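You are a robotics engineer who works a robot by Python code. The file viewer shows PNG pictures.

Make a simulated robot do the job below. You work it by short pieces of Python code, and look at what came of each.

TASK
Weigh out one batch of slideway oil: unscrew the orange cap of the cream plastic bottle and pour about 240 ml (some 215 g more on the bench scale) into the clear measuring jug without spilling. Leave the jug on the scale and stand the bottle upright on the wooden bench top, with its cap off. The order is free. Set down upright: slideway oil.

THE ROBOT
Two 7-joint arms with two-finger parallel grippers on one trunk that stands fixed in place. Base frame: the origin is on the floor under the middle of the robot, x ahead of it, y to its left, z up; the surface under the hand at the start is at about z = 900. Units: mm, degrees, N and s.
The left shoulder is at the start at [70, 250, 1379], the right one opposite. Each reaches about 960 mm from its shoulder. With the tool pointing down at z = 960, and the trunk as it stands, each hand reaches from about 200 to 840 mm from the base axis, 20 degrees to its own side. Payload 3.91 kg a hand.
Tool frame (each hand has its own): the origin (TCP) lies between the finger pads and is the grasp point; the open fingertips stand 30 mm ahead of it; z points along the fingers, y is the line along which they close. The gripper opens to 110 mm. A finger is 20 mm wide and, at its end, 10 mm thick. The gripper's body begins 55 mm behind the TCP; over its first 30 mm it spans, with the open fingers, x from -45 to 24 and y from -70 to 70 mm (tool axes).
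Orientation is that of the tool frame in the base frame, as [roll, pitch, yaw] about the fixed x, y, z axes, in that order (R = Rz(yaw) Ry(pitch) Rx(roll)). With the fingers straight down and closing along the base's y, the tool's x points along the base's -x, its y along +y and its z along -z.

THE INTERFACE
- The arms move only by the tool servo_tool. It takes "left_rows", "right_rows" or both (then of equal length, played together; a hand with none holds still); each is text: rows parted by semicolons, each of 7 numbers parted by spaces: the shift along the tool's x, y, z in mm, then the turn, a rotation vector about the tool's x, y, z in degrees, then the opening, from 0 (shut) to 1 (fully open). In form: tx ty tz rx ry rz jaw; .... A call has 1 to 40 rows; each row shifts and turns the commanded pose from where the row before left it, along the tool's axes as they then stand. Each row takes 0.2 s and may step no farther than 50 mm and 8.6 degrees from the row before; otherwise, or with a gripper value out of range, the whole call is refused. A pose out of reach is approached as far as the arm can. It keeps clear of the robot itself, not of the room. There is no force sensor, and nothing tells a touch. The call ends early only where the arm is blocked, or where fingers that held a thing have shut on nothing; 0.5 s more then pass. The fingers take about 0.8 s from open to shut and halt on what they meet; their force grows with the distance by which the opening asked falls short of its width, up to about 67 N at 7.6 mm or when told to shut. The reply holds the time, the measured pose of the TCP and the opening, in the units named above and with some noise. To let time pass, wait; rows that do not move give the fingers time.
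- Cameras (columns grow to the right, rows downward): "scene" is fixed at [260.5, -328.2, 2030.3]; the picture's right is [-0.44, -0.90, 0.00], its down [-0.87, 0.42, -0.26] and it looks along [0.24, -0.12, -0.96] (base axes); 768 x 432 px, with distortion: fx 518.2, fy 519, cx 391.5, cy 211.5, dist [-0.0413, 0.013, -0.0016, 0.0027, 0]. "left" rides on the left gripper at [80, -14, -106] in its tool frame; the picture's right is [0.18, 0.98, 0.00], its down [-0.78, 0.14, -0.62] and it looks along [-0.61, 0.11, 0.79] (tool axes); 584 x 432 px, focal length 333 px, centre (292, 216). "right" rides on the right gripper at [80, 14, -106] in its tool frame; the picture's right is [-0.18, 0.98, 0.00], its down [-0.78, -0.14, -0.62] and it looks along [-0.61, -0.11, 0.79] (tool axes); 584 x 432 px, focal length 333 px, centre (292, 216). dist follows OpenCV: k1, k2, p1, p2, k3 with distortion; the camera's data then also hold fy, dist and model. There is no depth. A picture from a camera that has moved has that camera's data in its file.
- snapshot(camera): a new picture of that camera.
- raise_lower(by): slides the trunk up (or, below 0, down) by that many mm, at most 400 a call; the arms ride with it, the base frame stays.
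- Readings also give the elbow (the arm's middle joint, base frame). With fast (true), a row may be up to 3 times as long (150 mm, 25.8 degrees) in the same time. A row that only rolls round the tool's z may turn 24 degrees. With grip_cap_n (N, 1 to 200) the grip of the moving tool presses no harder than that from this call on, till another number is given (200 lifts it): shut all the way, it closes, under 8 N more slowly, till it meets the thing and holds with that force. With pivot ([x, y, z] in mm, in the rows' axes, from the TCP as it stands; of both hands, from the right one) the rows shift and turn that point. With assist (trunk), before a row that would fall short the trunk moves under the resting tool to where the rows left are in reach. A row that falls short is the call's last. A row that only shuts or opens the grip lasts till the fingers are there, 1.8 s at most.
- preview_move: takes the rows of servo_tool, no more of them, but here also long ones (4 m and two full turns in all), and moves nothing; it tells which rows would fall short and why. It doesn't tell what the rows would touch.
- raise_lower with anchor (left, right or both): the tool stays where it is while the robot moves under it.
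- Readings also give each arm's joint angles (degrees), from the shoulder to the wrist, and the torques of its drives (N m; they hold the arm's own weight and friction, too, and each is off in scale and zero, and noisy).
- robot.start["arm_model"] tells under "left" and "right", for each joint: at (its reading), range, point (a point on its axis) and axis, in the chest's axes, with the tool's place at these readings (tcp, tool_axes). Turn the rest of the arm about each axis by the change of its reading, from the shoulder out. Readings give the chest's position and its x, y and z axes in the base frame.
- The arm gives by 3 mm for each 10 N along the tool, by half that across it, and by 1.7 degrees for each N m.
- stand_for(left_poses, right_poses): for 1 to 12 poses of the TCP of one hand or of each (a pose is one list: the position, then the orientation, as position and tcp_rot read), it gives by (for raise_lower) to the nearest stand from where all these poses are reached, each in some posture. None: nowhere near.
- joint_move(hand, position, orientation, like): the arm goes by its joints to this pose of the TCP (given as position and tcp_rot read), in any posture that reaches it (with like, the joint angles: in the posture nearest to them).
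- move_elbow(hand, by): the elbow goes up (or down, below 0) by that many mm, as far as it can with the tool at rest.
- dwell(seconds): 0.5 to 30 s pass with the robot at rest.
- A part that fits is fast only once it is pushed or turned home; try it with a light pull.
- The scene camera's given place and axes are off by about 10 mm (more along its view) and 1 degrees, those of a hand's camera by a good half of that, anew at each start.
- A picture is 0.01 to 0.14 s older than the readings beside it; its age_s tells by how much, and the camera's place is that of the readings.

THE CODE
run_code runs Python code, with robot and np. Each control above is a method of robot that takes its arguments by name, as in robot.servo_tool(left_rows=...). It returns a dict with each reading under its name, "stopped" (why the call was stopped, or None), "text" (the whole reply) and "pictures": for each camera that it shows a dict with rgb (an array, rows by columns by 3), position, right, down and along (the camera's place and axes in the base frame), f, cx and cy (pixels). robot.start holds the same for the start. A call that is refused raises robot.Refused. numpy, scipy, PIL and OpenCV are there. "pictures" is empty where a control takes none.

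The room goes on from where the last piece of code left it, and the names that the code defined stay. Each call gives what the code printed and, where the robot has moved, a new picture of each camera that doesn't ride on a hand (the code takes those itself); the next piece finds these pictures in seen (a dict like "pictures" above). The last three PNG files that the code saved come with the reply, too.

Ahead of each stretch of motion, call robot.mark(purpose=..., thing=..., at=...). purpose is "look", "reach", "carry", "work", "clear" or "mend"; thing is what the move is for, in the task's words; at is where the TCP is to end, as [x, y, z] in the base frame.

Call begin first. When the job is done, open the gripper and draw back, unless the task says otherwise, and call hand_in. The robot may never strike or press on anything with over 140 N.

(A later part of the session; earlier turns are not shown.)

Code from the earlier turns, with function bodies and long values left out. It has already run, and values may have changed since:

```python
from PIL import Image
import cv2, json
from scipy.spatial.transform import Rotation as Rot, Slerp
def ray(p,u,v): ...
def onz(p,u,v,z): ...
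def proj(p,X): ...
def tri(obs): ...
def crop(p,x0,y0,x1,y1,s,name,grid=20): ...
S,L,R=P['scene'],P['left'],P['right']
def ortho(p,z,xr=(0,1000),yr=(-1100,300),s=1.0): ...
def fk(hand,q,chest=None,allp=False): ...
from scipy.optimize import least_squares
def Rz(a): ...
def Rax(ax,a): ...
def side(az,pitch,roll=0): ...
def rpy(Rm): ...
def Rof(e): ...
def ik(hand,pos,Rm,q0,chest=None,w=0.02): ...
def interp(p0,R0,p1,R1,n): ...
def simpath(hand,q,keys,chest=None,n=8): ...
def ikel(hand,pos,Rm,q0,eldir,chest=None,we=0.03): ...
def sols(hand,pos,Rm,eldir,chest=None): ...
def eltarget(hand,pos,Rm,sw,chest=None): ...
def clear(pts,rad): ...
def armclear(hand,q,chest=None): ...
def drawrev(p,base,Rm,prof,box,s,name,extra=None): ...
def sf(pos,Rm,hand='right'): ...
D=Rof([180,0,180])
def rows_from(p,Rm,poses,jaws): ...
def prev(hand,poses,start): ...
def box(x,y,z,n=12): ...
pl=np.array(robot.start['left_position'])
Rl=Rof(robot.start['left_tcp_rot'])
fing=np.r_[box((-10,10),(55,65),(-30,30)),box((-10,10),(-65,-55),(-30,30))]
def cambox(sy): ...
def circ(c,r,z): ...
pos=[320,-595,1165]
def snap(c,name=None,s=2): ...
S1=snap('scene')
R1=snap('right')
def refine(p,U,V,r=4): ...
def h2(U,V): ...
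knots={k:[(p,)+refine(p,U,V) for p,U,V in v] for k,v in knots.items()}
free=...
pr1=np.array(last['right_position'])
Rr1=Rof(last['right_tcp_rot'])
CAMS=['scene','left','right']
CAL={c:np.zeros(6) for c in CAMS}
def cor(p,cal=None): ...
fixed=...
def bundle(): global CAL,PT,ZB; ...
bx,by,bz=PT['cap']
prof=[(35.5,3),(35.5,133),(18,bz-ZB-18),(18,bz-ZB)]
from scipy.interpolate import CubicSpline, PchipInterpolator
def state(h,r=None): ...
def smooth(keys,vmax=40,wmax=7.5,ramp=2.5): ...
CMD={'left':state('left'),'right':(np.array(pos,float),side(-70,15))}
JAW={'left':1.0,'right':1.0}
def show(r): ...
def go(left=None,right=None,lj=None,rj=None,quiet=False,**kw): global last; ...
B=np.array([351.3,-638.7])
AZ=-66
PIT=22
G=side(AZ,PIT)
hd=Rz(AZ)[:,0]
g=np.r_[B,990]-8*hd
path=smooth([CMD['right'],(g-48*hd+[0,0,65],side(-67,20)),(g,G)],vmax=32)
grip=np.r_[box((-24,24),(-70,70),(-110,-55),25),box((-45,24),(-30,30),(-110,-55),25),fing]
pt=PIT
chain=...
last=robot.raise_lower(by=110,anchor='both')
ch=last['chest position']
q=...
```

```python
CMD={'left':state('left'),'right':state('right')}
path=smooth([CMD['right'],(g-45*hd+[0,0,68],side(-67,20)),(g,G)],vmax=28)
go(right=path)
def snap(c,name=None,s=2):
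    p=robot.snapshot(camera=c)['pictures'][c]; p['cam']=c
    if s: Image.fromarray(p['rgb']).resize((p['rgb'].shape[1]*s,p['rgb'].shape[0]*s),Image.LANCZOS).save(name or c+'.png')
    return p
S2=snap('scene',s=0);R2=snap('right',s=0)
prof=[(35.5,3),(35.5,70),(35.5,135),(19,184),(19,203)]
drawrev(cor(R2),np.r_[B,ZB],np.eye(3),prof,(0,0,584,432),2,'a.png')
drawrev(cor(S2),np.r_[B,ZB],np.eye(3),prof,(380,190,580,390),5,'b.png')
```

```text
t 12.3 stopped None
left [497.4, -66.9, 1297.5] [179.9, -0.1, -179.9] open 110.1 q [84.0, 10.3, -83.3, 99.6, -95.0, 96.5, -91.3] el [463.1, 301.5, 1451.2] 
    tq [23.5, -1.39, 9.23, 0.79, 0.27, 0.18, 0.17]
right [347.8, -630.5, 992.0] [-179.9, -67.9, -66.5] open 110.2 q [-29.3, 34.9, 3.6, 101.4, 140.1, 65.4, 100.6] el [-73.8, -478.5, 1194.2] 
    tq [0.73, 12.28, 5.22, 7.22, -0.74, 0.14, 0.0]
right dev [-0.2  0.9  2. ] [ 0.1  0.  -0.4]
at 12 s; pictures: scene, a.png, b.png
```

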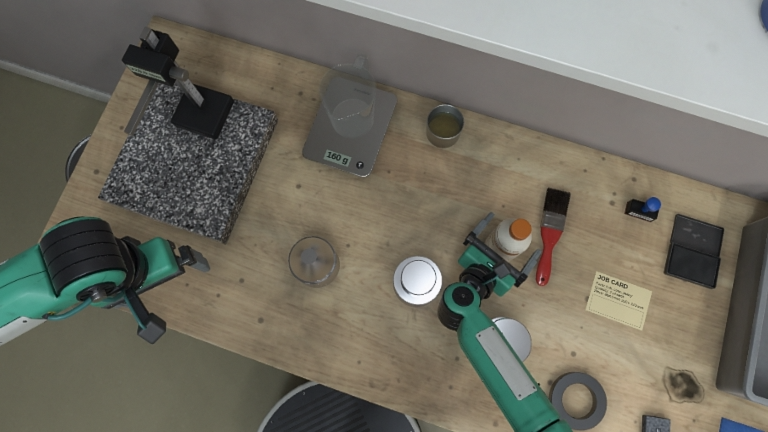

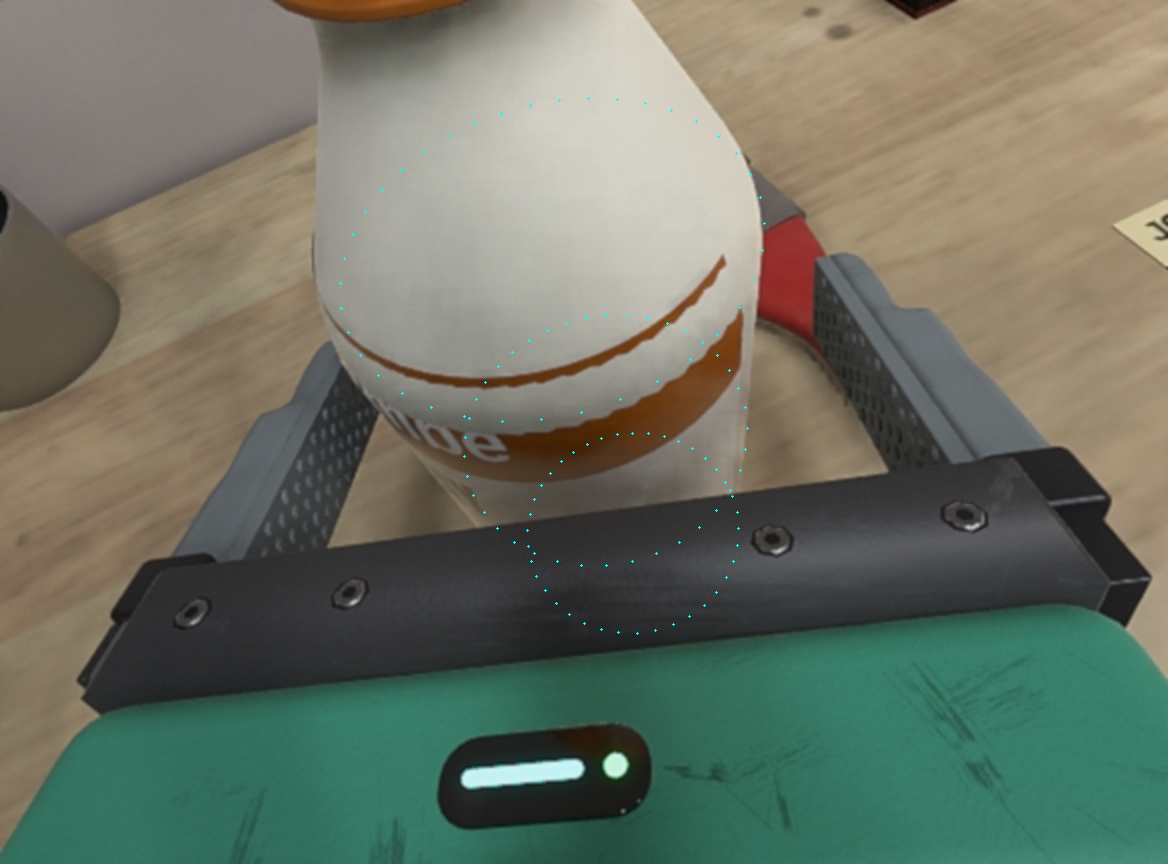

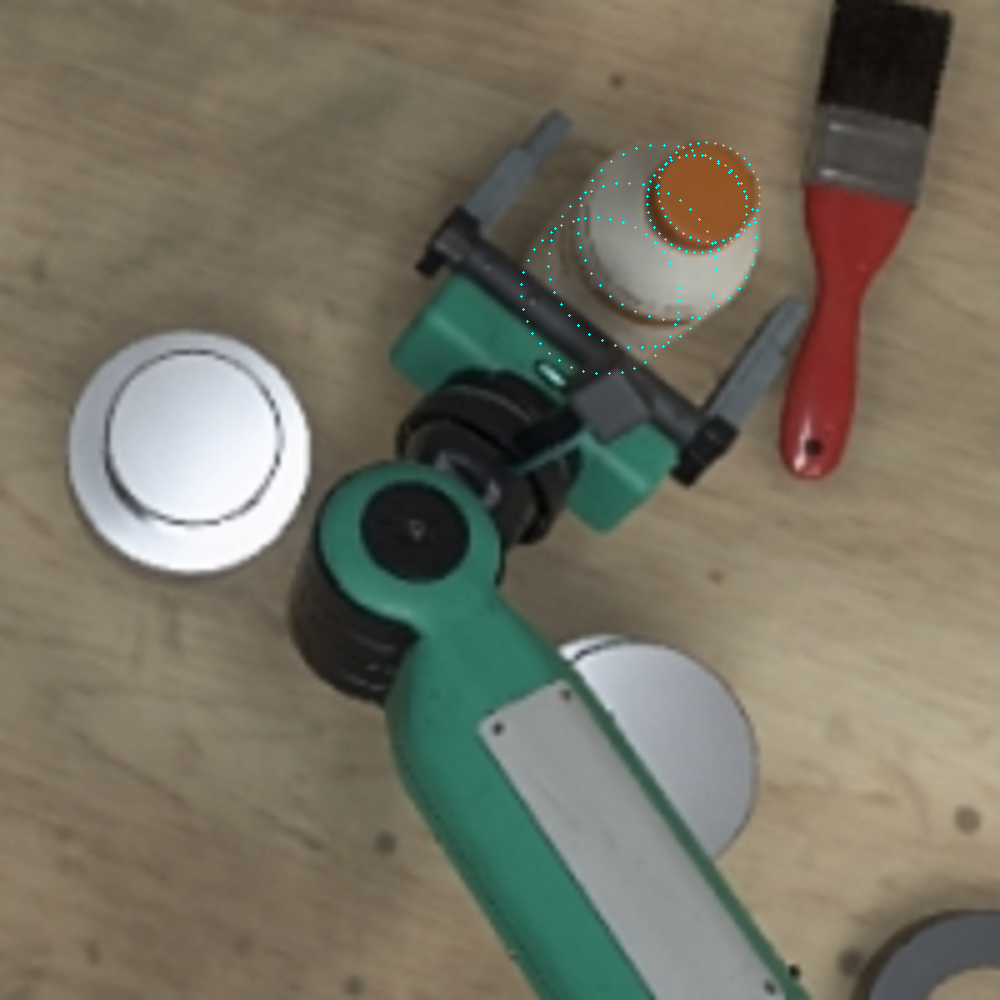

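```python
go(right=[CMD['right']],rj=0.0,grip_cap_n=50)
gp,gR=state('right'); gcmd=CMD['right']
R3=snap('right');S3=snap('scene',s=0)
U=np.array([520,-240,1150.]);RU=side(-20,PIT)
capT=gR.T@(np.r_[B,1098.3]-gp); axT=gR.T@[0,0,1]
print('cap in tool',capT,axT)
capU=U+RU@capT
rpath=smooth([CMD['right'],(g+[2,0,60],G),(np.array([410,-540,1135.]),side(-55,PIT)),(U,RU)],vmax=38)
q=np.array(last['right_joint angles']); ch=last['chest position']
for p,Rm in rpath:
    q,e=ik('right',p,Rm,q,ch); b=p+Rm@(capT-203*axT)
    print(p,q,'arm %.0f grip %.0f bottle %.0f'%(armclear('right',q,ch),clear(p+grip@Rm.T,0),clear(circ(b,36,b[2]),0)))
def down(camaz): return Rz(camaz-180)@D
q=np.array(last['left_joint angles'])
for az in [180,150,125,110]:
    q,e=ik('left',capU+[0,0,75],down(az),q,ch); print(az,q,e)
lpath=smooth([CMD['left'],(capU+[0,0,75],down(125))],vmax=18)
print(len(rpath),len(lpath))
n=max(len(rpath),len(lpath)); rpath=rpath+[rpath[-1]]*(n-len(rpath)); lpath=[CMD['left']]*(n-len(lpath))+lpath
ext=[(capU+[0,0,11],down(125+a)) for a in range(0,361,20)]
print(robot.preview_move(left_rows=';'.join(rows_from(*CMD['left'],lpath+ext,[.55]*(n+len(ext)))),right_rows=';'.join(rows_from(*CMD['right'],rpath+[rpath[-1]]*len(ext),[0]*(n+len(ext)))))['text'])
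```

```text
t 14.2 stopped None
left [497.4, -66.5, 1298.1] [179.9, -0.1, -179.9] open 110.1 q [84.0, 10.3, -83.3, 99.6, -94.9, 96.5, -91.3] el [463.1, 301.5, 1451.2] 
    tq [23.51, -1.58, 9.26, 0.71, 0.26, 0.17, 0.16]
right [347.5, -630.3, 991.5] [-179.7, -67.8, -66.6] open 70.1 q [-29.5, 35.5, 3.2, 101.5, 140.7, 65.8, 101.0] el [-74.8, -483.2, 1197.4] 
    tq [0.71, 12.26, 5.6, 6.56, -0.71, 0.19, 0.03]
right dev [-0.5  1.1  1.5] [ 0.2 -0.  -0.3]
cap in tool [102.4  -0.3 -31.8] [ 0.9 -0.  -0.4]
[ 348.2 -631.4 1004.6] [-29.8  36.4   3.9 103.  142.1  66.4  99.5] arm 33 grip 25 bottle 120
[ 349.1 -631.4 1033.9] [-31.4  37.9   6.1 107.5 145.   68.7  96.8] arm 56 grip 49 bottle 120
[ 354.4 -626.8 1069.2] [-33.4  40.2   8.4 112.8 148.4  70.2  93.7] arm 87 grip 73 bottle 116
[ 368.5 -607.2 1096.5] [-33.   41.7   8.2 117.3 150.3  72.3  90.5] arm 108 grip 86 bottle 101
[ 385.2 -582.1 1117.1] [-30.7  42.4   6.3 120.8 151.2  74.9  87.4] arm 126 grip 94 bottle 88
[ 402.6 -553.5 1131.7] [-27.2  42.4   3.  123.3 151.2  77.2  84.4] arm 139 grip 101 bottle 69
[ 419.3 -521.5 1137.3] [-24.   42.   -1.1 124.9 150.3  77.7  82.1] arm 146 grip 105 bottle 52
[ 434.8 -488.6 1140.7] [-21.   41.3  -5.3 126.  149.4  77.3  79.8] arm 148 grip 109 bottle 44
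[ 449.4 -455.2 1143.4] [-17.7  40.3  -9.5 126.9 148.5  77.   77.3] arm 144 grip 111 bottle 45
[ 463.1 -421.3 1145.6] [-14.5  38.8 -13.7 127.3 147.6  76.5  74.8] arm 138 grip 114 bottle 54
[ 475.8 -387.1 1147.2] [-11.3  37.  -17.8 127.4 146.8  76.1  72.2] arm 130 grip 120 bottle 63
[ 487.7 -352.5 1148.5] [ -8.2  34.8 -21.7 127.2 146.   75.6  69.7] arm 121 grip 115 bottle 42
[ 498.7 -317.6 1149.3] [ -5.3  32.5 -25.5 126.6 145.2  75.1  67.3] arm 110 grip 115 bottle 40
[ 508.8 -282.5 1149.8] [ -2.5  30.  -29.  125.7 144.6  74.5  65.1] arm 101 grip 116 bottle 41
[ 516.4 -254.2 1150. ] [ -0.5  27.9 -31.8 124.8 144.1  74.1  63.5] arm 96 grip 116 bottle 41
[ 520. -240. 1150.] [  0.5  26.9 -33.1 124.2 143.9  73.8  62.7] arm 94 grip 116 bottle 41
180 [ 88.7 -16.7 -82.5  63.9 -94.6  96.5 -99.8] 0.00778705660260872
150 [  89.   -16.7  -83.    63.9  -94.1   96.1 -129.7] 0.003388099314872886
125 [  89.3  -16.6  -83.3   63.9  -93.6   95.9 -154.7] 0.0028250250195022424
110 [  89.4  -16.6  -83.5   63.9  -93.4   95.7 -169.7] 0.0016957373136703205
16 12
left hand would fall short: row 34, 35 (row 34: the arm would meet the robot's body; short by 0.0 mm and 5.0 degrees; another posture of the arm reaches the last pose; with assist the robot looks for a place from which the rows are in reach)
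at 14 s; pictures: scene, right.png
```

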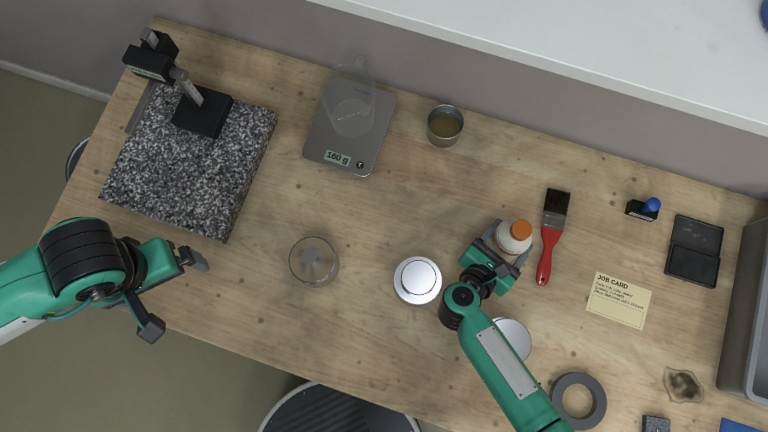

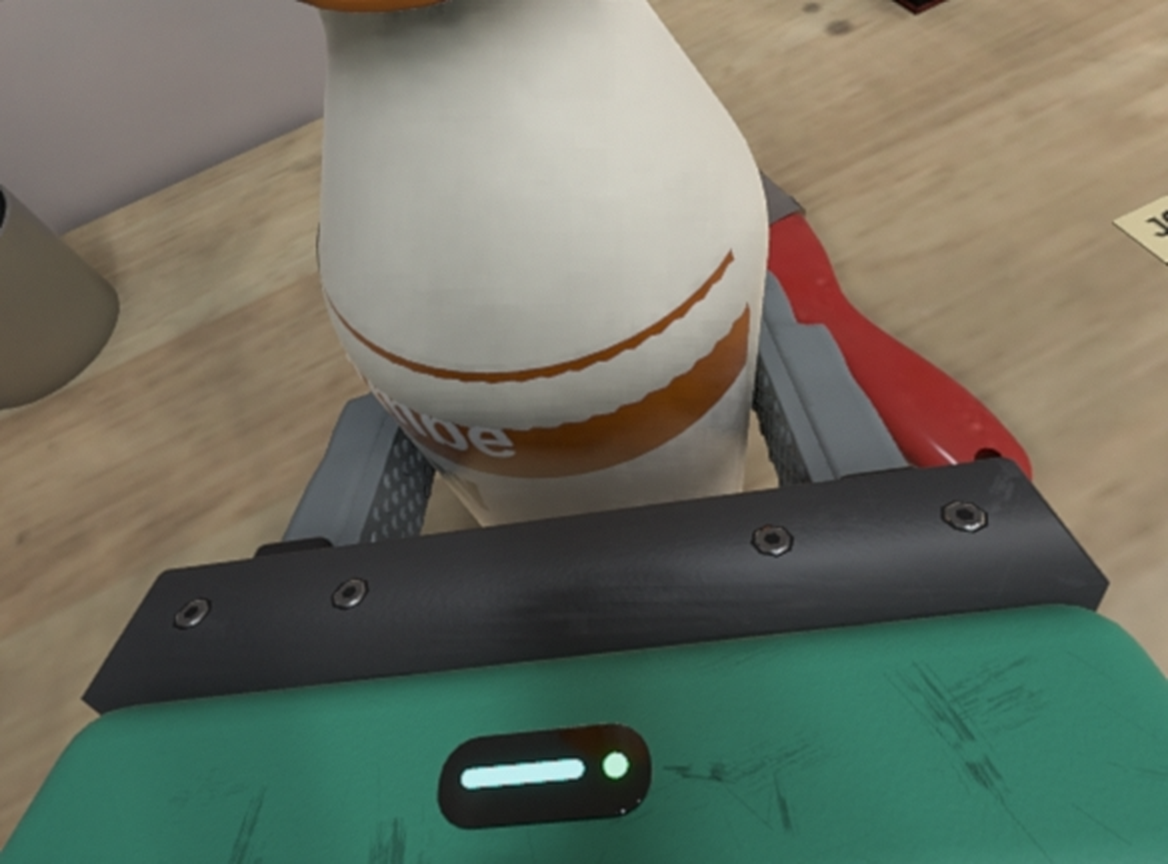

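```python
U=np.array([520,-200,1150.]);RU=side(-17,PIT); capU=U+RU@capT
rpath=smooth([CMD['right'],(g+[2,0,60],G),(np.array([410,-540,1135.]),side(-55,PIT)),(U,RU)],vmax=34,ramp=3)
lpath=smooth([CMD['left'],(capU+[0,0,70],down(122))],vmax=14,wmax=6)
n=max(len(rpath),len(lpath)); lpath=[CMD['left']]*(n-len(lpath))+lpath
lj=list(np.interp(np.arange(n),[n-10,n-3],[1,0.58]))
ext=[(capU+[0,0,11],down(122+a)) for a in range(0,321,20)]
t=robot.preview_move(left_rows=';'.join(rows_from(*CMD['left'],lpath+ext,lj+[.58]*len(ext))),right_rows=';'.join(rows_from(*CMD['right'],rpath+[rpath[-1]]*len(ext),[0]*(n+len(ext)))))['text']
print(n,t)
if t.startswith('every'):
    robot.mark(purpose='carry',thing='cream plastic bottle',at=[float(v) for v in U])
    go(left=lpath,right=rpath,lj=lj)
    S4=snap('scene',s=0);R4=snap('right');L4=snap('left',s=0)
    p,Rm=state('right'); cap=p+Rm@capT; print(cap)
    drawrev(cor(L4),cap-[0,0,203],np.eye(3),prof,(0,0,584,432),2,'a.png')
```

```text
19 every row is in reach
t 19.2 stopped None
left [527.5, -201.4, 1329.6] [179.9, -0.3, 122.1] open 63.9 q [88.9, -9.6, -83.7, 74.3, -93.0, 96.1, -154.3] el [460.1, 166.3, 1486.0] 
    tq [24.24, -1.03, 9.17, 0.33, 0.29, 0.24, 0.15]
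right [521.4, -201.0, 1152.2] [179.9, -67.7, -16.9] open 70.1 q [2.3, 24.0, -37.3, 124.1, 142.1, 75.0, 61.1] el [100.0, -401.6, 1119.3] 
    tq [11.33, 3.46, 3.41, 10.5, -1.32, -0.91, 0.02]
left dev [-1.1  0.9  2.8] [0.3 0.1 0.1]
right dev [ 1.4 -1.   2.2] [0.1 0.3 0. ]
[ 530.5 -203.4 1259. ]
at 19 s; pictures: scene, right.png, a.png
```

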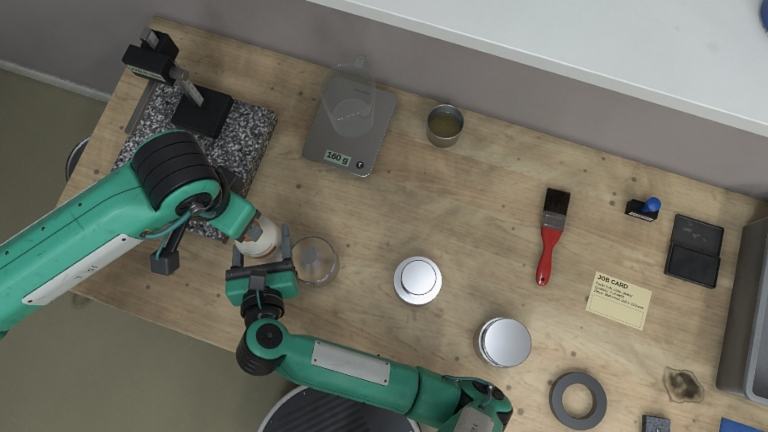

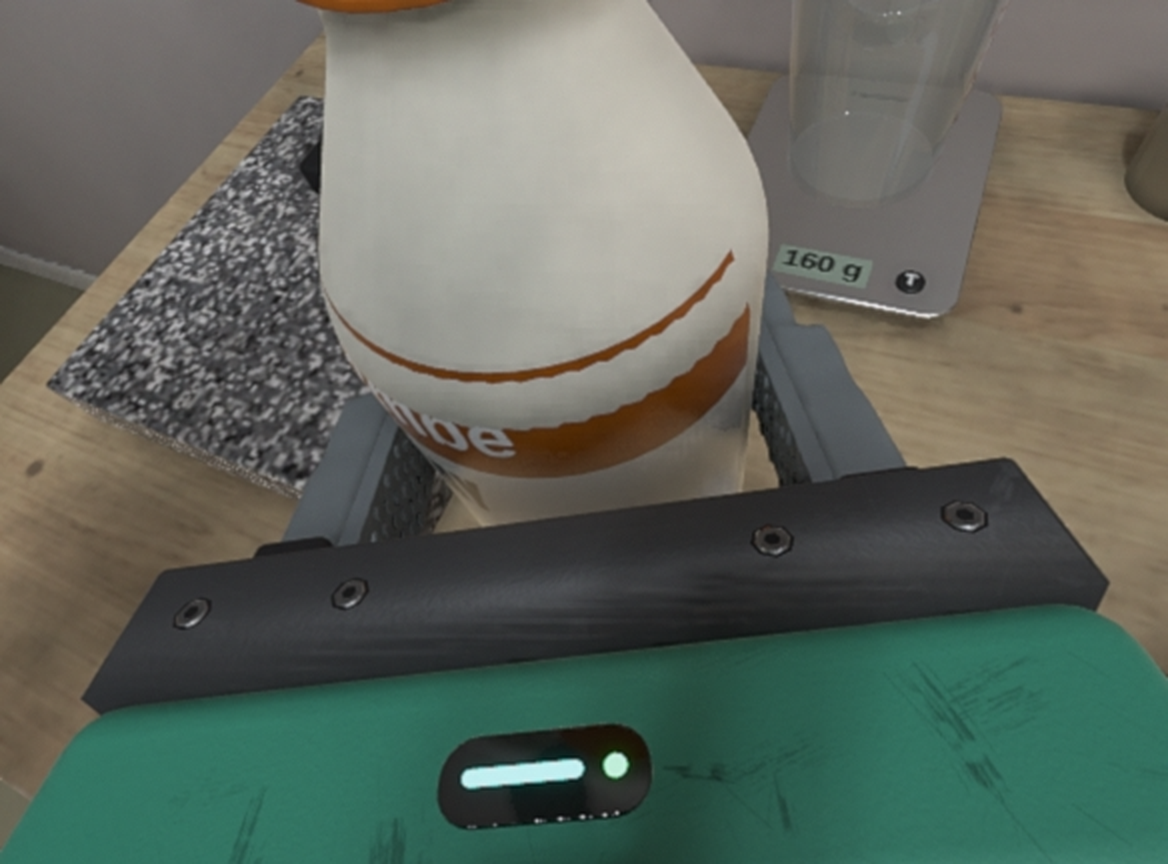

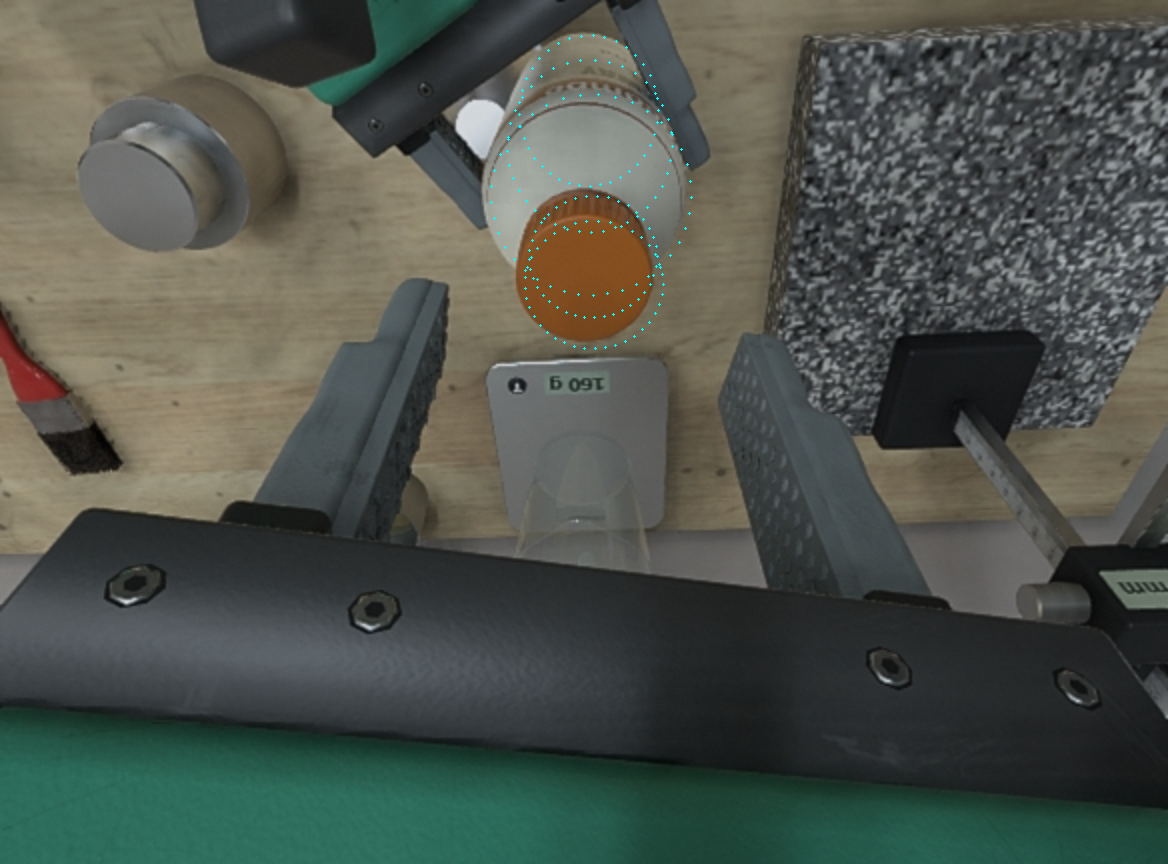

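```python
free['T']+=[(L4,)+h2(517,385),(R4,)+h2(910,281)]
free['step']+=[(L4,)+h2(137,193)]
knots['I']+=[(R4,)+refine(R4,35,468,6)]
knots['K']=[(R4,)+refine(R4,1016,308),(S1,)+refine(S1,778,344)]
bundle()
def orange(p):
    a=cv2.GaussianBlur(p['rgb'].astype(np.float32),(0,0),0.6)
    m=((a[...,0]-a[...,2])>62)&(a[...,0]>1.35*a[...,1])&(a[...,1]>1.3*a[...,2])
    n,lab,st,_=cv2.connectedComponentsWithStats(m.astype(np.uint8)); k=1+np.argmax(st[1:,4]); return (lab==k).astype(np.uint8)
def capsil(p,c,r=19,h=19,ax=np.eye(3)):
    th=np.linspace(0,2*np.pi,72,endpoint=False)
    X=np.concatenate([np.array(c)+np.stack([rr*np.cos(th),rr*np.sin(th),np.full(72,z)],1)@ax.T for rr,z in [(r-1,0),(r,-1),(r,-h)]])
    return proj(p,X)
dirs=np.stack([np.cos(np.radians(np.arange(0,360,15))),np.sin(np.radians(np.arange(0,360,15)))],1)
def supp(p): 
    yy,xx=np.nonzero(orange(p)); return (np.stack([xx,yy],1)@dirs.T).max(0)+0.3
s4=supp(L4)
for z in [1255,1257,1259,1261]:
    s=least_squares(lambda x:(capsil(cor(L4),[x[0],x[1],z],x[2],x[3])@dirs.T).max(0)-s4,[530,-203,19,19]); print(z,s.x,np.abs(s.fun).max())
```

```text
rms 5.544785908551932 max 29.28250124853984 ZB 922.2421612989589 +- 1.5971872399043054
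scene [-17.57, -47.89, 4.05, -3.71, 0.66, -0.99]
left [-5.83, 6.9, 5.25, 3.17, 1.24, -1.89]
right [-6.92, 6.72, -2.64, 0.64, 1.44, 2.21]
T [ 646.7 -428.1  927.6]
cap [ 347.  -632.5 1108.3]
step [ 359.2 -424.4 1016.6]
cone [ 486.3 -258.3 1038.1]
1255 [ 526.1 -202.7   19.3   16.5] 1.6238629618723621
1257 [ 525.5 -202.1   19.1   16.4] 1.6238629804513778
1259 [ 524.9 -201.5   18.8   16.2] 1.6238629981289137
1261 [ 524.4 -201.    18.6   16. ] 1.6238629494474424
at 19 s; pictures: none, as the robot has not moved
```

```python
o=knots['I'].pop(); print(onz(*o,897), onz(L,*h2(763,470),897))
knots['M']=[o,(L,)+refine(L,763,470)]
bundle()
for k,obs in list(knots.items())+list(free.items()): print(k,[(p['cam'][0],np.round(proj(cor(p),PT[k])[0]-[u,v],1).tolist()) for p,u,v in obs])
print([np.round(proj(cor(p),X)[0]-[u,v],1).tolist() for p,u,v,X,s in fixed])
for z in [1255,1257,1259,1261]:
    s=least_squares(lambda x:(capsil(cor(L4),[x[0],x[1],z],x[2],x[3])@dirs.T).max(0)-s4,[530,-203,19,19]); print(z,s.x,np.abs(s.fun).max())
```

```text
[827.1 169.6 897. ] [823.4 178.  897. ]
rms 0.9418447856539962 max 4.618410892395417 ZB 895.2115255075221 +- 1.9816241155797172
scene [-4.85, -0.1, -9.83, -0.24, 0.07, 0.26]
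left [-3.75, -1.9, 7.81, -0.03, 0.13, -0.17]
right [-1.12, 4.8, -5.96, -0.19, 0.04, 0.2]
T [ 664.  -440.7  912.5]
cap [ 350.9 -638.8 1098.3]
step [ 362.5 -433.4 1008.7]
cone [ 499.4 -255.8 1011. ]
A [('r', [-0.8, 0.5]), ('r', [0.0, 0.7]), ('s', [-0.2, 0.3])]
B [('r', [-0.8, 0.5]), ('r', [0.0, 0.7]), ('s', [-0.3, 0.2])]
C [('r', [-0.9, 0.6]), ('r', [0.1, 0.9]), ('s', [-0.4, 0.2])]
D [('r', [2.8, -2.6]), ('r', [-0.3, -2.0]), ('s', [1.3, -1.7])]
E [('r', [-0.4, 0.6]), ('r', [0.1, 0.3]), ('s', [-0.0, 0.3])]
F [('l', [-0.1, -0.1]), ('s', [-0.3, -0.0])]
G [('l', [0.1, -0.2]), ('s', [-0.1, -0.4])]
H [('l', [0.1, -0.2]), ('s', [-0.0, -0.4])]
I [('l', [-0.1, -0.0]), ('s', [-0.1, 0.0])]
J [('r', [0.4, 0.3]), ('s', [0.4, -0.0])]
K [('r', [0.0, -0.4]), ('s', [-0.1, 0.6])]
M [('r', [0.1, -0.1]), ('l', [0.2, -0.0])]
T [('l', [-0.5, -0.5]), ('r', [-0.3, 0.2]), ('s', [-0.2, 0.6]), ('l', [0.5, 0.5]), ('r', [-0.5, 0.1])]
cap [('r', [0.2, 0.2]), ('r', [0.1, 0.1]), ('s', [0.2, -0.3])]
step [('r', [0.1, -0.2]), ('s', [-0.1, 0.9]), ('l', [0.2, 0.7])]
cone [('r', [0.1, -0.2]), ('s', [0.0, -0.3])]
[[-0.5, -1.0], [0.3, 0.6], [-0.0, -0.8], [0.0, 1.2], [0.0, -1.6], [0.9, 1.6], [-0.3, -0.8], [-1.3, 0.7], [-0.3, 0.2], [-0.4, -0.1], [0.1, -0.7]]
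1255 [ 528.6 -205.5   18.9   16.6] 1.6693067755364837
1257 [ 527.9 -204.8   18.7   16.4] 1.6693067410578522
1259 [ 527.3 -204.2   18.4   16.2] 1.66930675786287
1261 [ 526.7 -203.5   18.2   16. ] 1.6693067788976919
at 19 s; pictures: none, as the robot has not moved
```

```python
knots.pop('D'); bundle()
s=least_squares(lambda x:(capsil(cor(L4),[x[0],x[1],1257],x[2],x[3])@dirs.T).max(0)-s4,[530,-203,19,19]); print(s.x)
cap=np.array([s.x[0],s.x[1],1257.])
CMD['left']=state('left')
tgt=cap+[0,0,12]
robot.mark(purpose='reach',thing='orange cap',at=[float(v) for v in tgt])
go(left=smooth([CMD['left'],(tgt,down(122))],vmax=16))
L5=snap('left',s=0);R5=snap('right')
drawrev(cor(L5),cap-[0,0,203],np.eye(3),prof,(0,0,584,432),2,'a.png')
s5=supp(L5)
s=least_squares(lambda x:np.r_[(capsil(cor(L4),x[:3],x[3],x[4])@dirs.T).max(0)-s4,(capsil(cor(L5),x[:3],x[3],x[4])@dirs.T).max(0)-s5],[530,-203,1257,19,19],loss='soft_l1'); print(s.x,np.abs(s.fun).max())
p,Rm=state('left'); print('cap in left tool',Rm.T@(s.x[:3]-p))
```

```text
rms 0.5382849882761936 max 1.4292461834920545 ZB 895.587844364671 +- 1.9888221577992236
scene [-3.05, -1.61, -8.66, -0.33, -0.03, 0.26]
left [-3.89, -1.81, 7.84, 0.01, 0.18, -0.22]
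right [-1.03, 4.44, -6.27, -0.32, 0.02, 0.08]
T [ 664.2 -440.5  912.3]
cap [ 351.2 -639.  1097.9]
step [ 362.7 -433.7 1008.4]
cone [ 499.4 -255.9 1010.7]
[ 527.9 -204.8   18.7   16.4]
t 20.9 stopped None
left [527.4, -204.2, 1268.4] [-179.9, 0.3, 122.1] open 63.9 q [84.4, -9.5, -87.6, 74.1, -96.4, 91.3, -154.5] el [460.5, 163.4, 1451.3] 
    tq [23.67, -1.63, 8.64, 1.25, 0.14, 0.14, 0.13]
right [521.4, -201.1, 1152.2] [179.9, -67.7, -17.0] open 70.1 q [2.3, 24.0, -37.3, 124.1, 142.1, 75.0, 61.1] el [100.0, -401.6, 1119.3] 
    tq [11.41, 3.11, 3.4, 10.43, -1.37, -0.92, -0.01]
left dev [-0.5  0.6 -0.6] [-0.3 -0.1  0.1]
[ 530.7 -207.  1250.    19.4   20.3] 3.094400955569114
cap in left tool [-4.1  1.4 18.4]
at 21 s; pictures: scene, right.png, a.png
```

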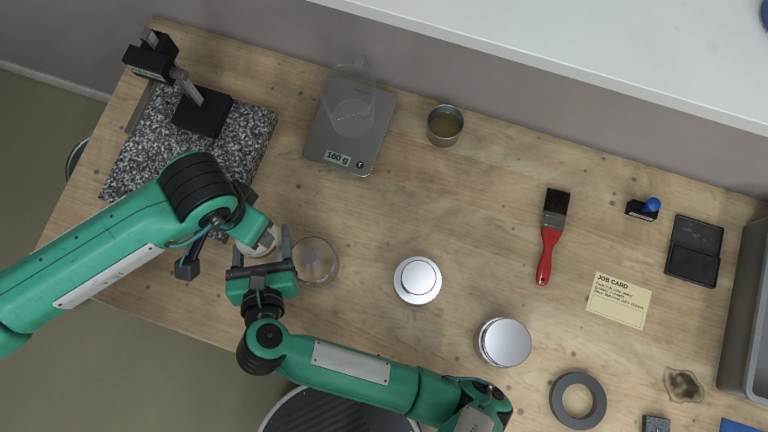

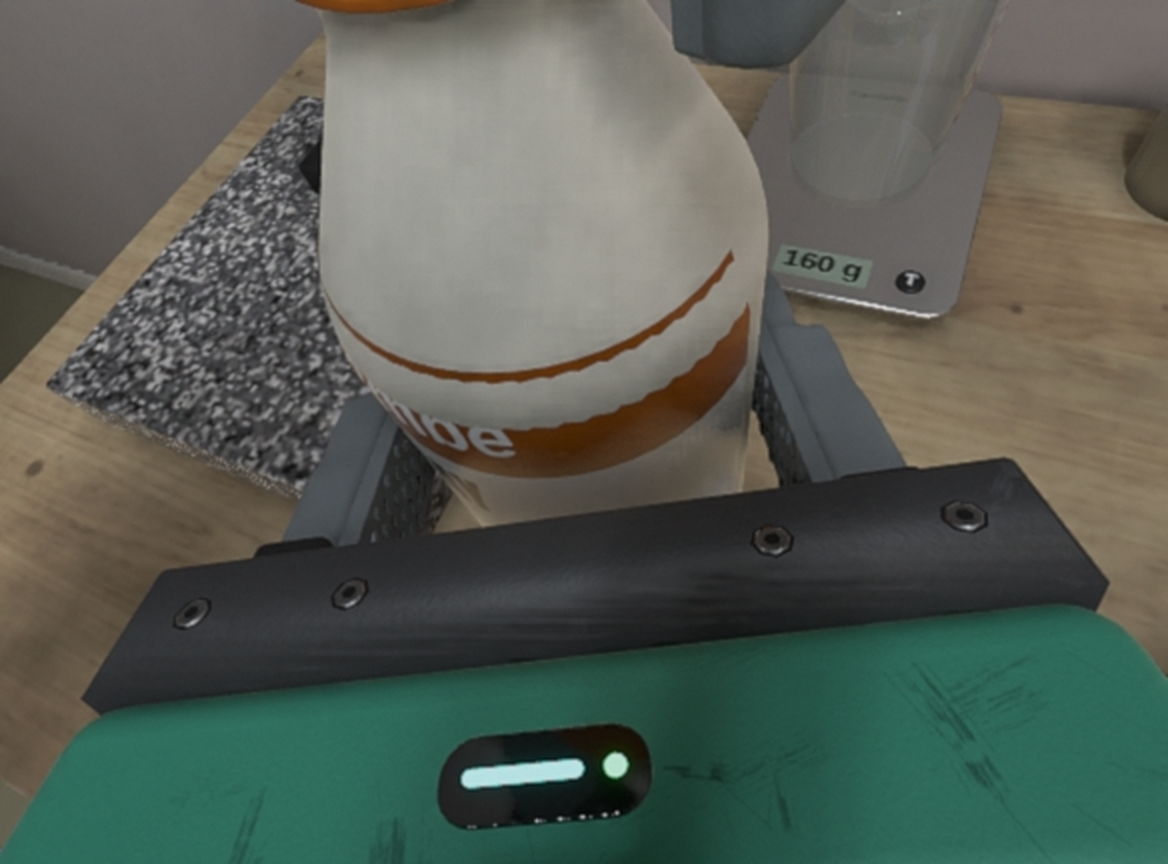

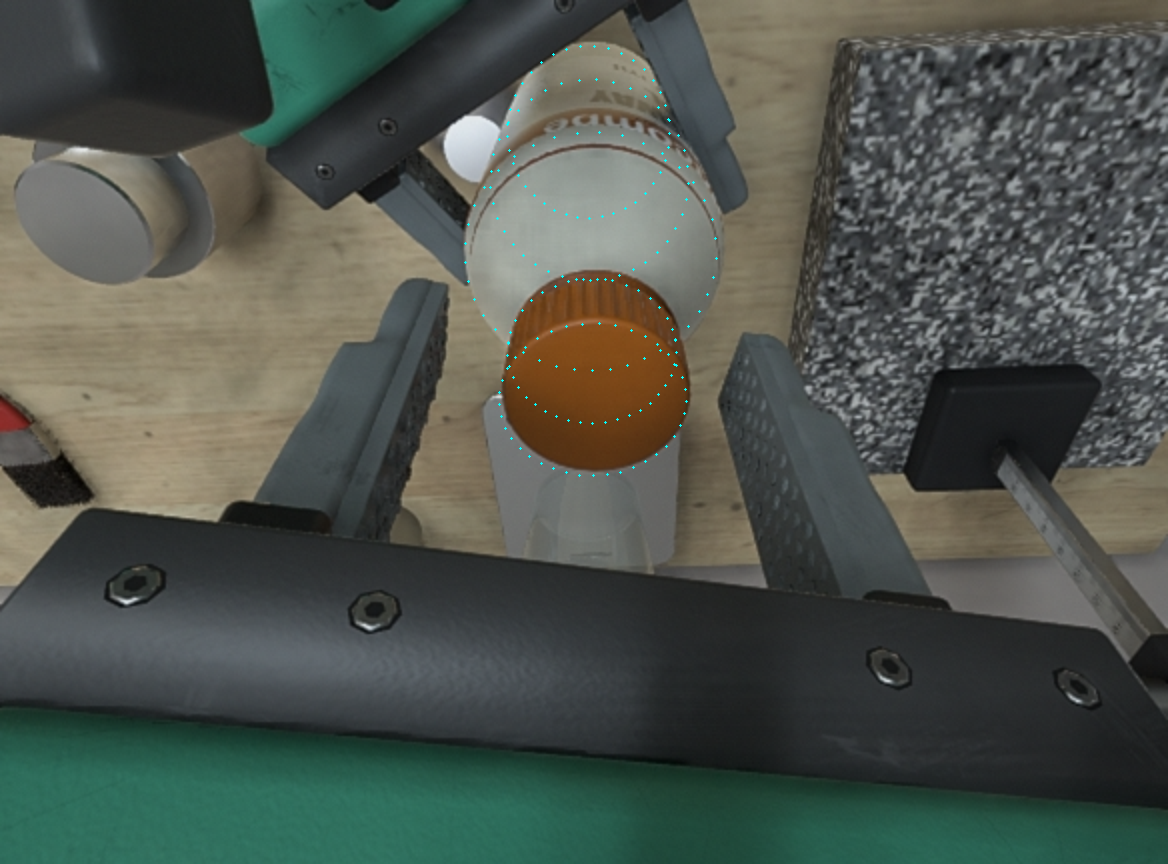

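```python
def orange(p):
    a=cv2.GaussianBlur(p['rgb'].astype(np.float32),(0,0),0.5)+1
    m=(a[...,0]>1.45*a[...,1])&(a[...,0]>2.0*a[...,2])&(a[...,1]>1.2*a[...,2])
    n,lab,st,_=cv2.connectedComponentsWithStats(m.astype(np.uint8)); k=1+np.argmax(st[1:,4]); return (lab==k).astype(np.uint8)
s4=supp(L4);s5=supp(L5);s1=supp(R1);sr=supp(R5);ss=supp(S1);s0=supp(R)
sel=[i for i in range(24) if 75<=i*15<=105]
def f(x):
    c1=x[5:8]
    return np.r_[(capsil(cor(L4),x[:3],x[3],x[4])@dirs.T).max(0)-s4,(capsil(cor(L5),x[:3],x[3],x[4])@dirs.T).max(0)-s5,(capsil(cor(R1),c1,x[3],x[4])@dirs.T).max(0)-s1,(capsil(cor(S1),c1,x[3],x[4])@dirs.T).max(0)-ss,(capsil(cor(R),c1,x[3],x[4])@dirs.T).max(0)-s0,((capsil(cor(R5),x[:3],x[3],x[4])@dirs.T).max(0)-sr)[sel]]
s=least_squares(f,[530,-203,1257,19,19,351,-639,1098],loss='soft_l1'); print(s.x,np.abs(s.fun).max()); print(s.fun)
p,Rm=state('left'); print('cap in left tool',Rm.T@(s.x[:3]-p))
lf=p+np.r_[box((-10,10),(32,42),(10,30)),box((-10,10),(-42,-32),(10,30))]@Rm.T
pr,Rr=state('right'); rf=pr+np.r_[box((-10,10),(35,45),(10,30)),box((-10,10),(-45,-35),(10,30))]@Rr.T
print('cap in right tool',Rr.T@(s.x[:3]-pr),capT)
prof=[(35.5,3),(35.5,70),(35.5,137),(s.x[3],203-s.x[4]),(s.x[3],203)]
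drawrev(cor(R5),s.x[:3]-[0,0,203],np.eye(3),prof,(100,0,460,260),3,'a.png',lf)
drawrev(cor(L5),s.x[:3]-[0,0,203],np.eye(3),prof,(160,0,440,260),4,'b.png',np.r_[lf,rf])
```

```text
[ 532.1 -208.4 1248.8   18.7   28.8  352.4 -640.2 1100.1] 166.0839898187085
[  -1.2   -0.5    0.3    1.2    1.2    1.2    1.7    1.1    0.6    0.3   -0.4   -1.4   -1.5   -1.7   -1.5   -0.4    0.3    0.9    1.3   -0.1   -0.7   -0.5
   -0.9   -1.4   -3.5   -3.8   -3.5   -2.6   -2.2   -1.9   -1.6   -1.4   -1.4   -1.6   -1.8   -2.1   -2.5   -2.1   -0.8    0.9    2.2    2.9    2.1    1.3
    0.4   -0.4   -2.2   -3.7   -1.3    2.4    3.     3.9    4.     3.9    3.8    2.5    1.8    1.3    0.2   -0.7    0.8    1.     1.7    2.5    2.6    2.8
    3.4    2.2    0.7   -0.1   -1.    -2.3    1.7    1.     0.8    0.6    0.4    0.8    1.5    1.     1.     1.2    0.9    0.8    1.1    0.7    0.6    0.1
    0.9    1.     1.5    1.4    1.7    2.2    1.8    1.5   -0.1   -0.3   -0.1   -0.3    0.2    0.3    1.1    0.6    0.8    0.9    1.     0.9    1.3    2.2
    2.6    3.2    3.     3.1    3.1    2.5    1.9    1.9    0.7   -0.7 -166.1 -165.5 -150.9]
cap in left tool [-6.   1.8 19.6]
cap in right tool [ 94.1   3.9 -25.2] [102.4  -0.3 -31.8]
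at 21 s; pictures: a.png, b.png
```

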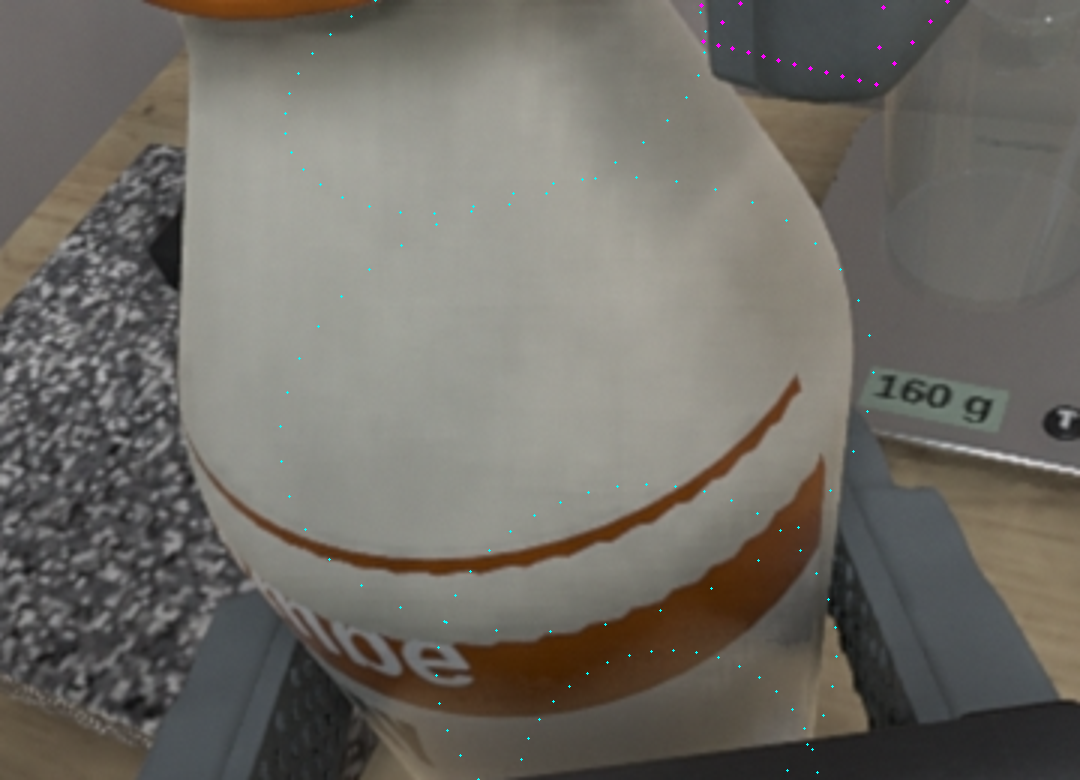

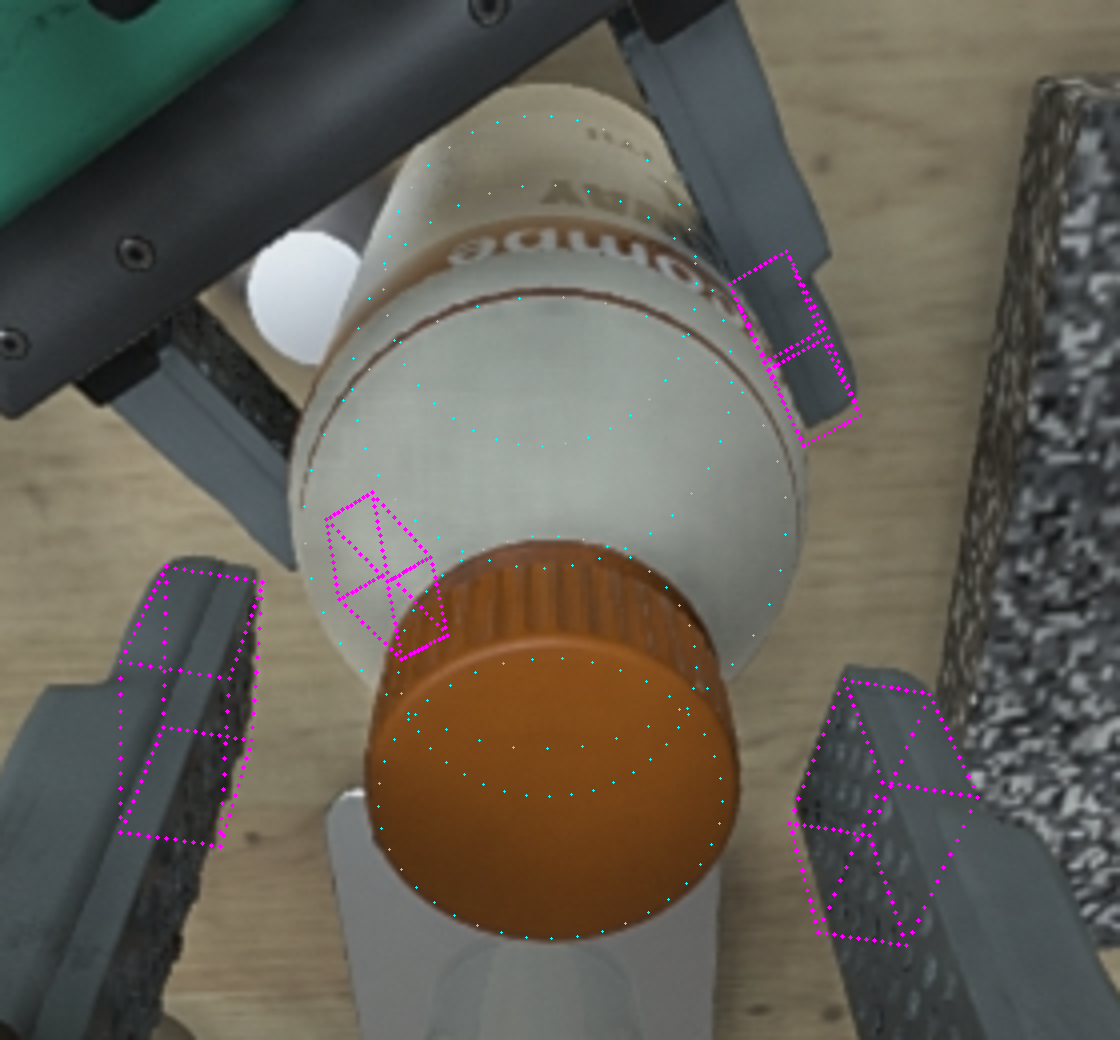

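```python
free['sc1']=[(R5,)+h2(964,516),(L5,)+h2(324.5,171.5),(L4,)+h2(375.5,126)]
free['sc2']=[(R5,)+h2(772,540),(L5,)+h2(387.5,126.5),(L4,)+h2(424,89)]
free['T']+=[(R5,)+h2(910,281)]
free['step']+=[(L5,)+h2(84,222)]
bundle()
print(Rr.T@(PT['sc1']-pr),Rr.T@(PT['sc2']-pr))
R5t=dict(R5); R5t['rgb']=R5['rgb'][:40]; sr=supp(R5t)
sel=[i for i in range(24) if 75<=i*15<=120]
s=least_squares(f,[530,-203,1257,19,19,351,-639,1098],loss='soft_l1'); print(s.x,np.abs(s.fun).max()); print(s.fun)
p,Rm=state('left'); print('cap in left tool',Rm.T@(s.x[:3]-p)); print('cap in right tool',Rr.T@(s.x[:3]-pr),capT)
prof=[(35.5,3),(35.5,70),(35.5,137),(s.x[3],203-s.x[4]),(s.x[3],203)]
drawrev(cor(R5),s.x[:3]-[0,0,203],np.eye(3),prof,(100,0,460,260),3,'a.png',lf)
drawrev(cor(L5),s.x[:3]-[0,0,203],np.eye(3),prof,(160,0,440,260),4,'b.png',np.r_[lf,rf])
```

```text
rms 0.5905341186553541 max 1.6209220417258527 ZB 895.8205208157901 +- 1.8998921355399567
scene [-3.67, -1.81, -8.6, -0.35, 0.0, 0.24]
left [-3.68, -1.48, 7.76, 0.09, 0.17, -0.21]
right [-0.81, 4.68, -6.65, -0.29, -0.0, 0.06]
T [ 663.7 -440.5  912.8]
cap [ 351.1 -638.9 1097.9]
step [ 362.3 -433.5 1008.5]
cone [ 499.1 -255.9 1011. ]
sc1 [ 460.2 -230.6 1194.2]
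sc2 [ 466.  -210.1 1195.4]
[ 20.   46.2 -62. ] [ 20.9  24.9 -62.9]
[ 527.6 -203.2 1258.2   18.7   19.2  351.5 -638.7 1099. ] 2.623584646566613
[ 1.   0.6  0.3  0.2 -0.5 -0.9 -0.6 -1.1 -1.3 -0.9 -0.8 -0.8  0.2  0.4  0.3  1.2  1.7  2.2  2.6  1.4  1.   1.6  1.4  1.3  0.7  0.  -0.1  0.3  0.2  0.2  0.2
  0.4  0.5  0.5  0.6  0.6  0.5  0.  -0.6 -0.6 -0.5 -0.6 -1.6 -1.9 -1.6 -0.8 -0.7 -0.2 -2.3  0.1 -0.4 -0.4 -0.7 -0.9 -0.7 -1.3 -1.  -0.2  0.  -0.6  0.2 -0.3
 -0.2  0.2  0.1  0.1  0.8 -0.2 -1.4 -1.6 -1.9 -2.5  1.   0.6  0.6  0.8  0.5  0.7  1.3  0.6  0.5  0.6  0.3  0.2  0.6  0.3  0.4 -0.   0.4  0.3  0.7  0.4  0.7
  1.2  0.8  0.7  0.7  0.2  0.1 -0.5 -0.4 -0.6 -0.  -0.7 -0.6 -0.5 -0.3 -0.3  0.   0.4  0.3  0.6  0.4  0.6  1.   0.8  0.9  1.5  1.   0.4  1.   0.8 -0.6 -1.5]
cap in left tool [ 0.8  0.7 10.2]
cap in right tool [100.5   0.2 -34.1] [102.4  -0.3 -31.8]
at 21 s; pictures: a.png, b.png
```

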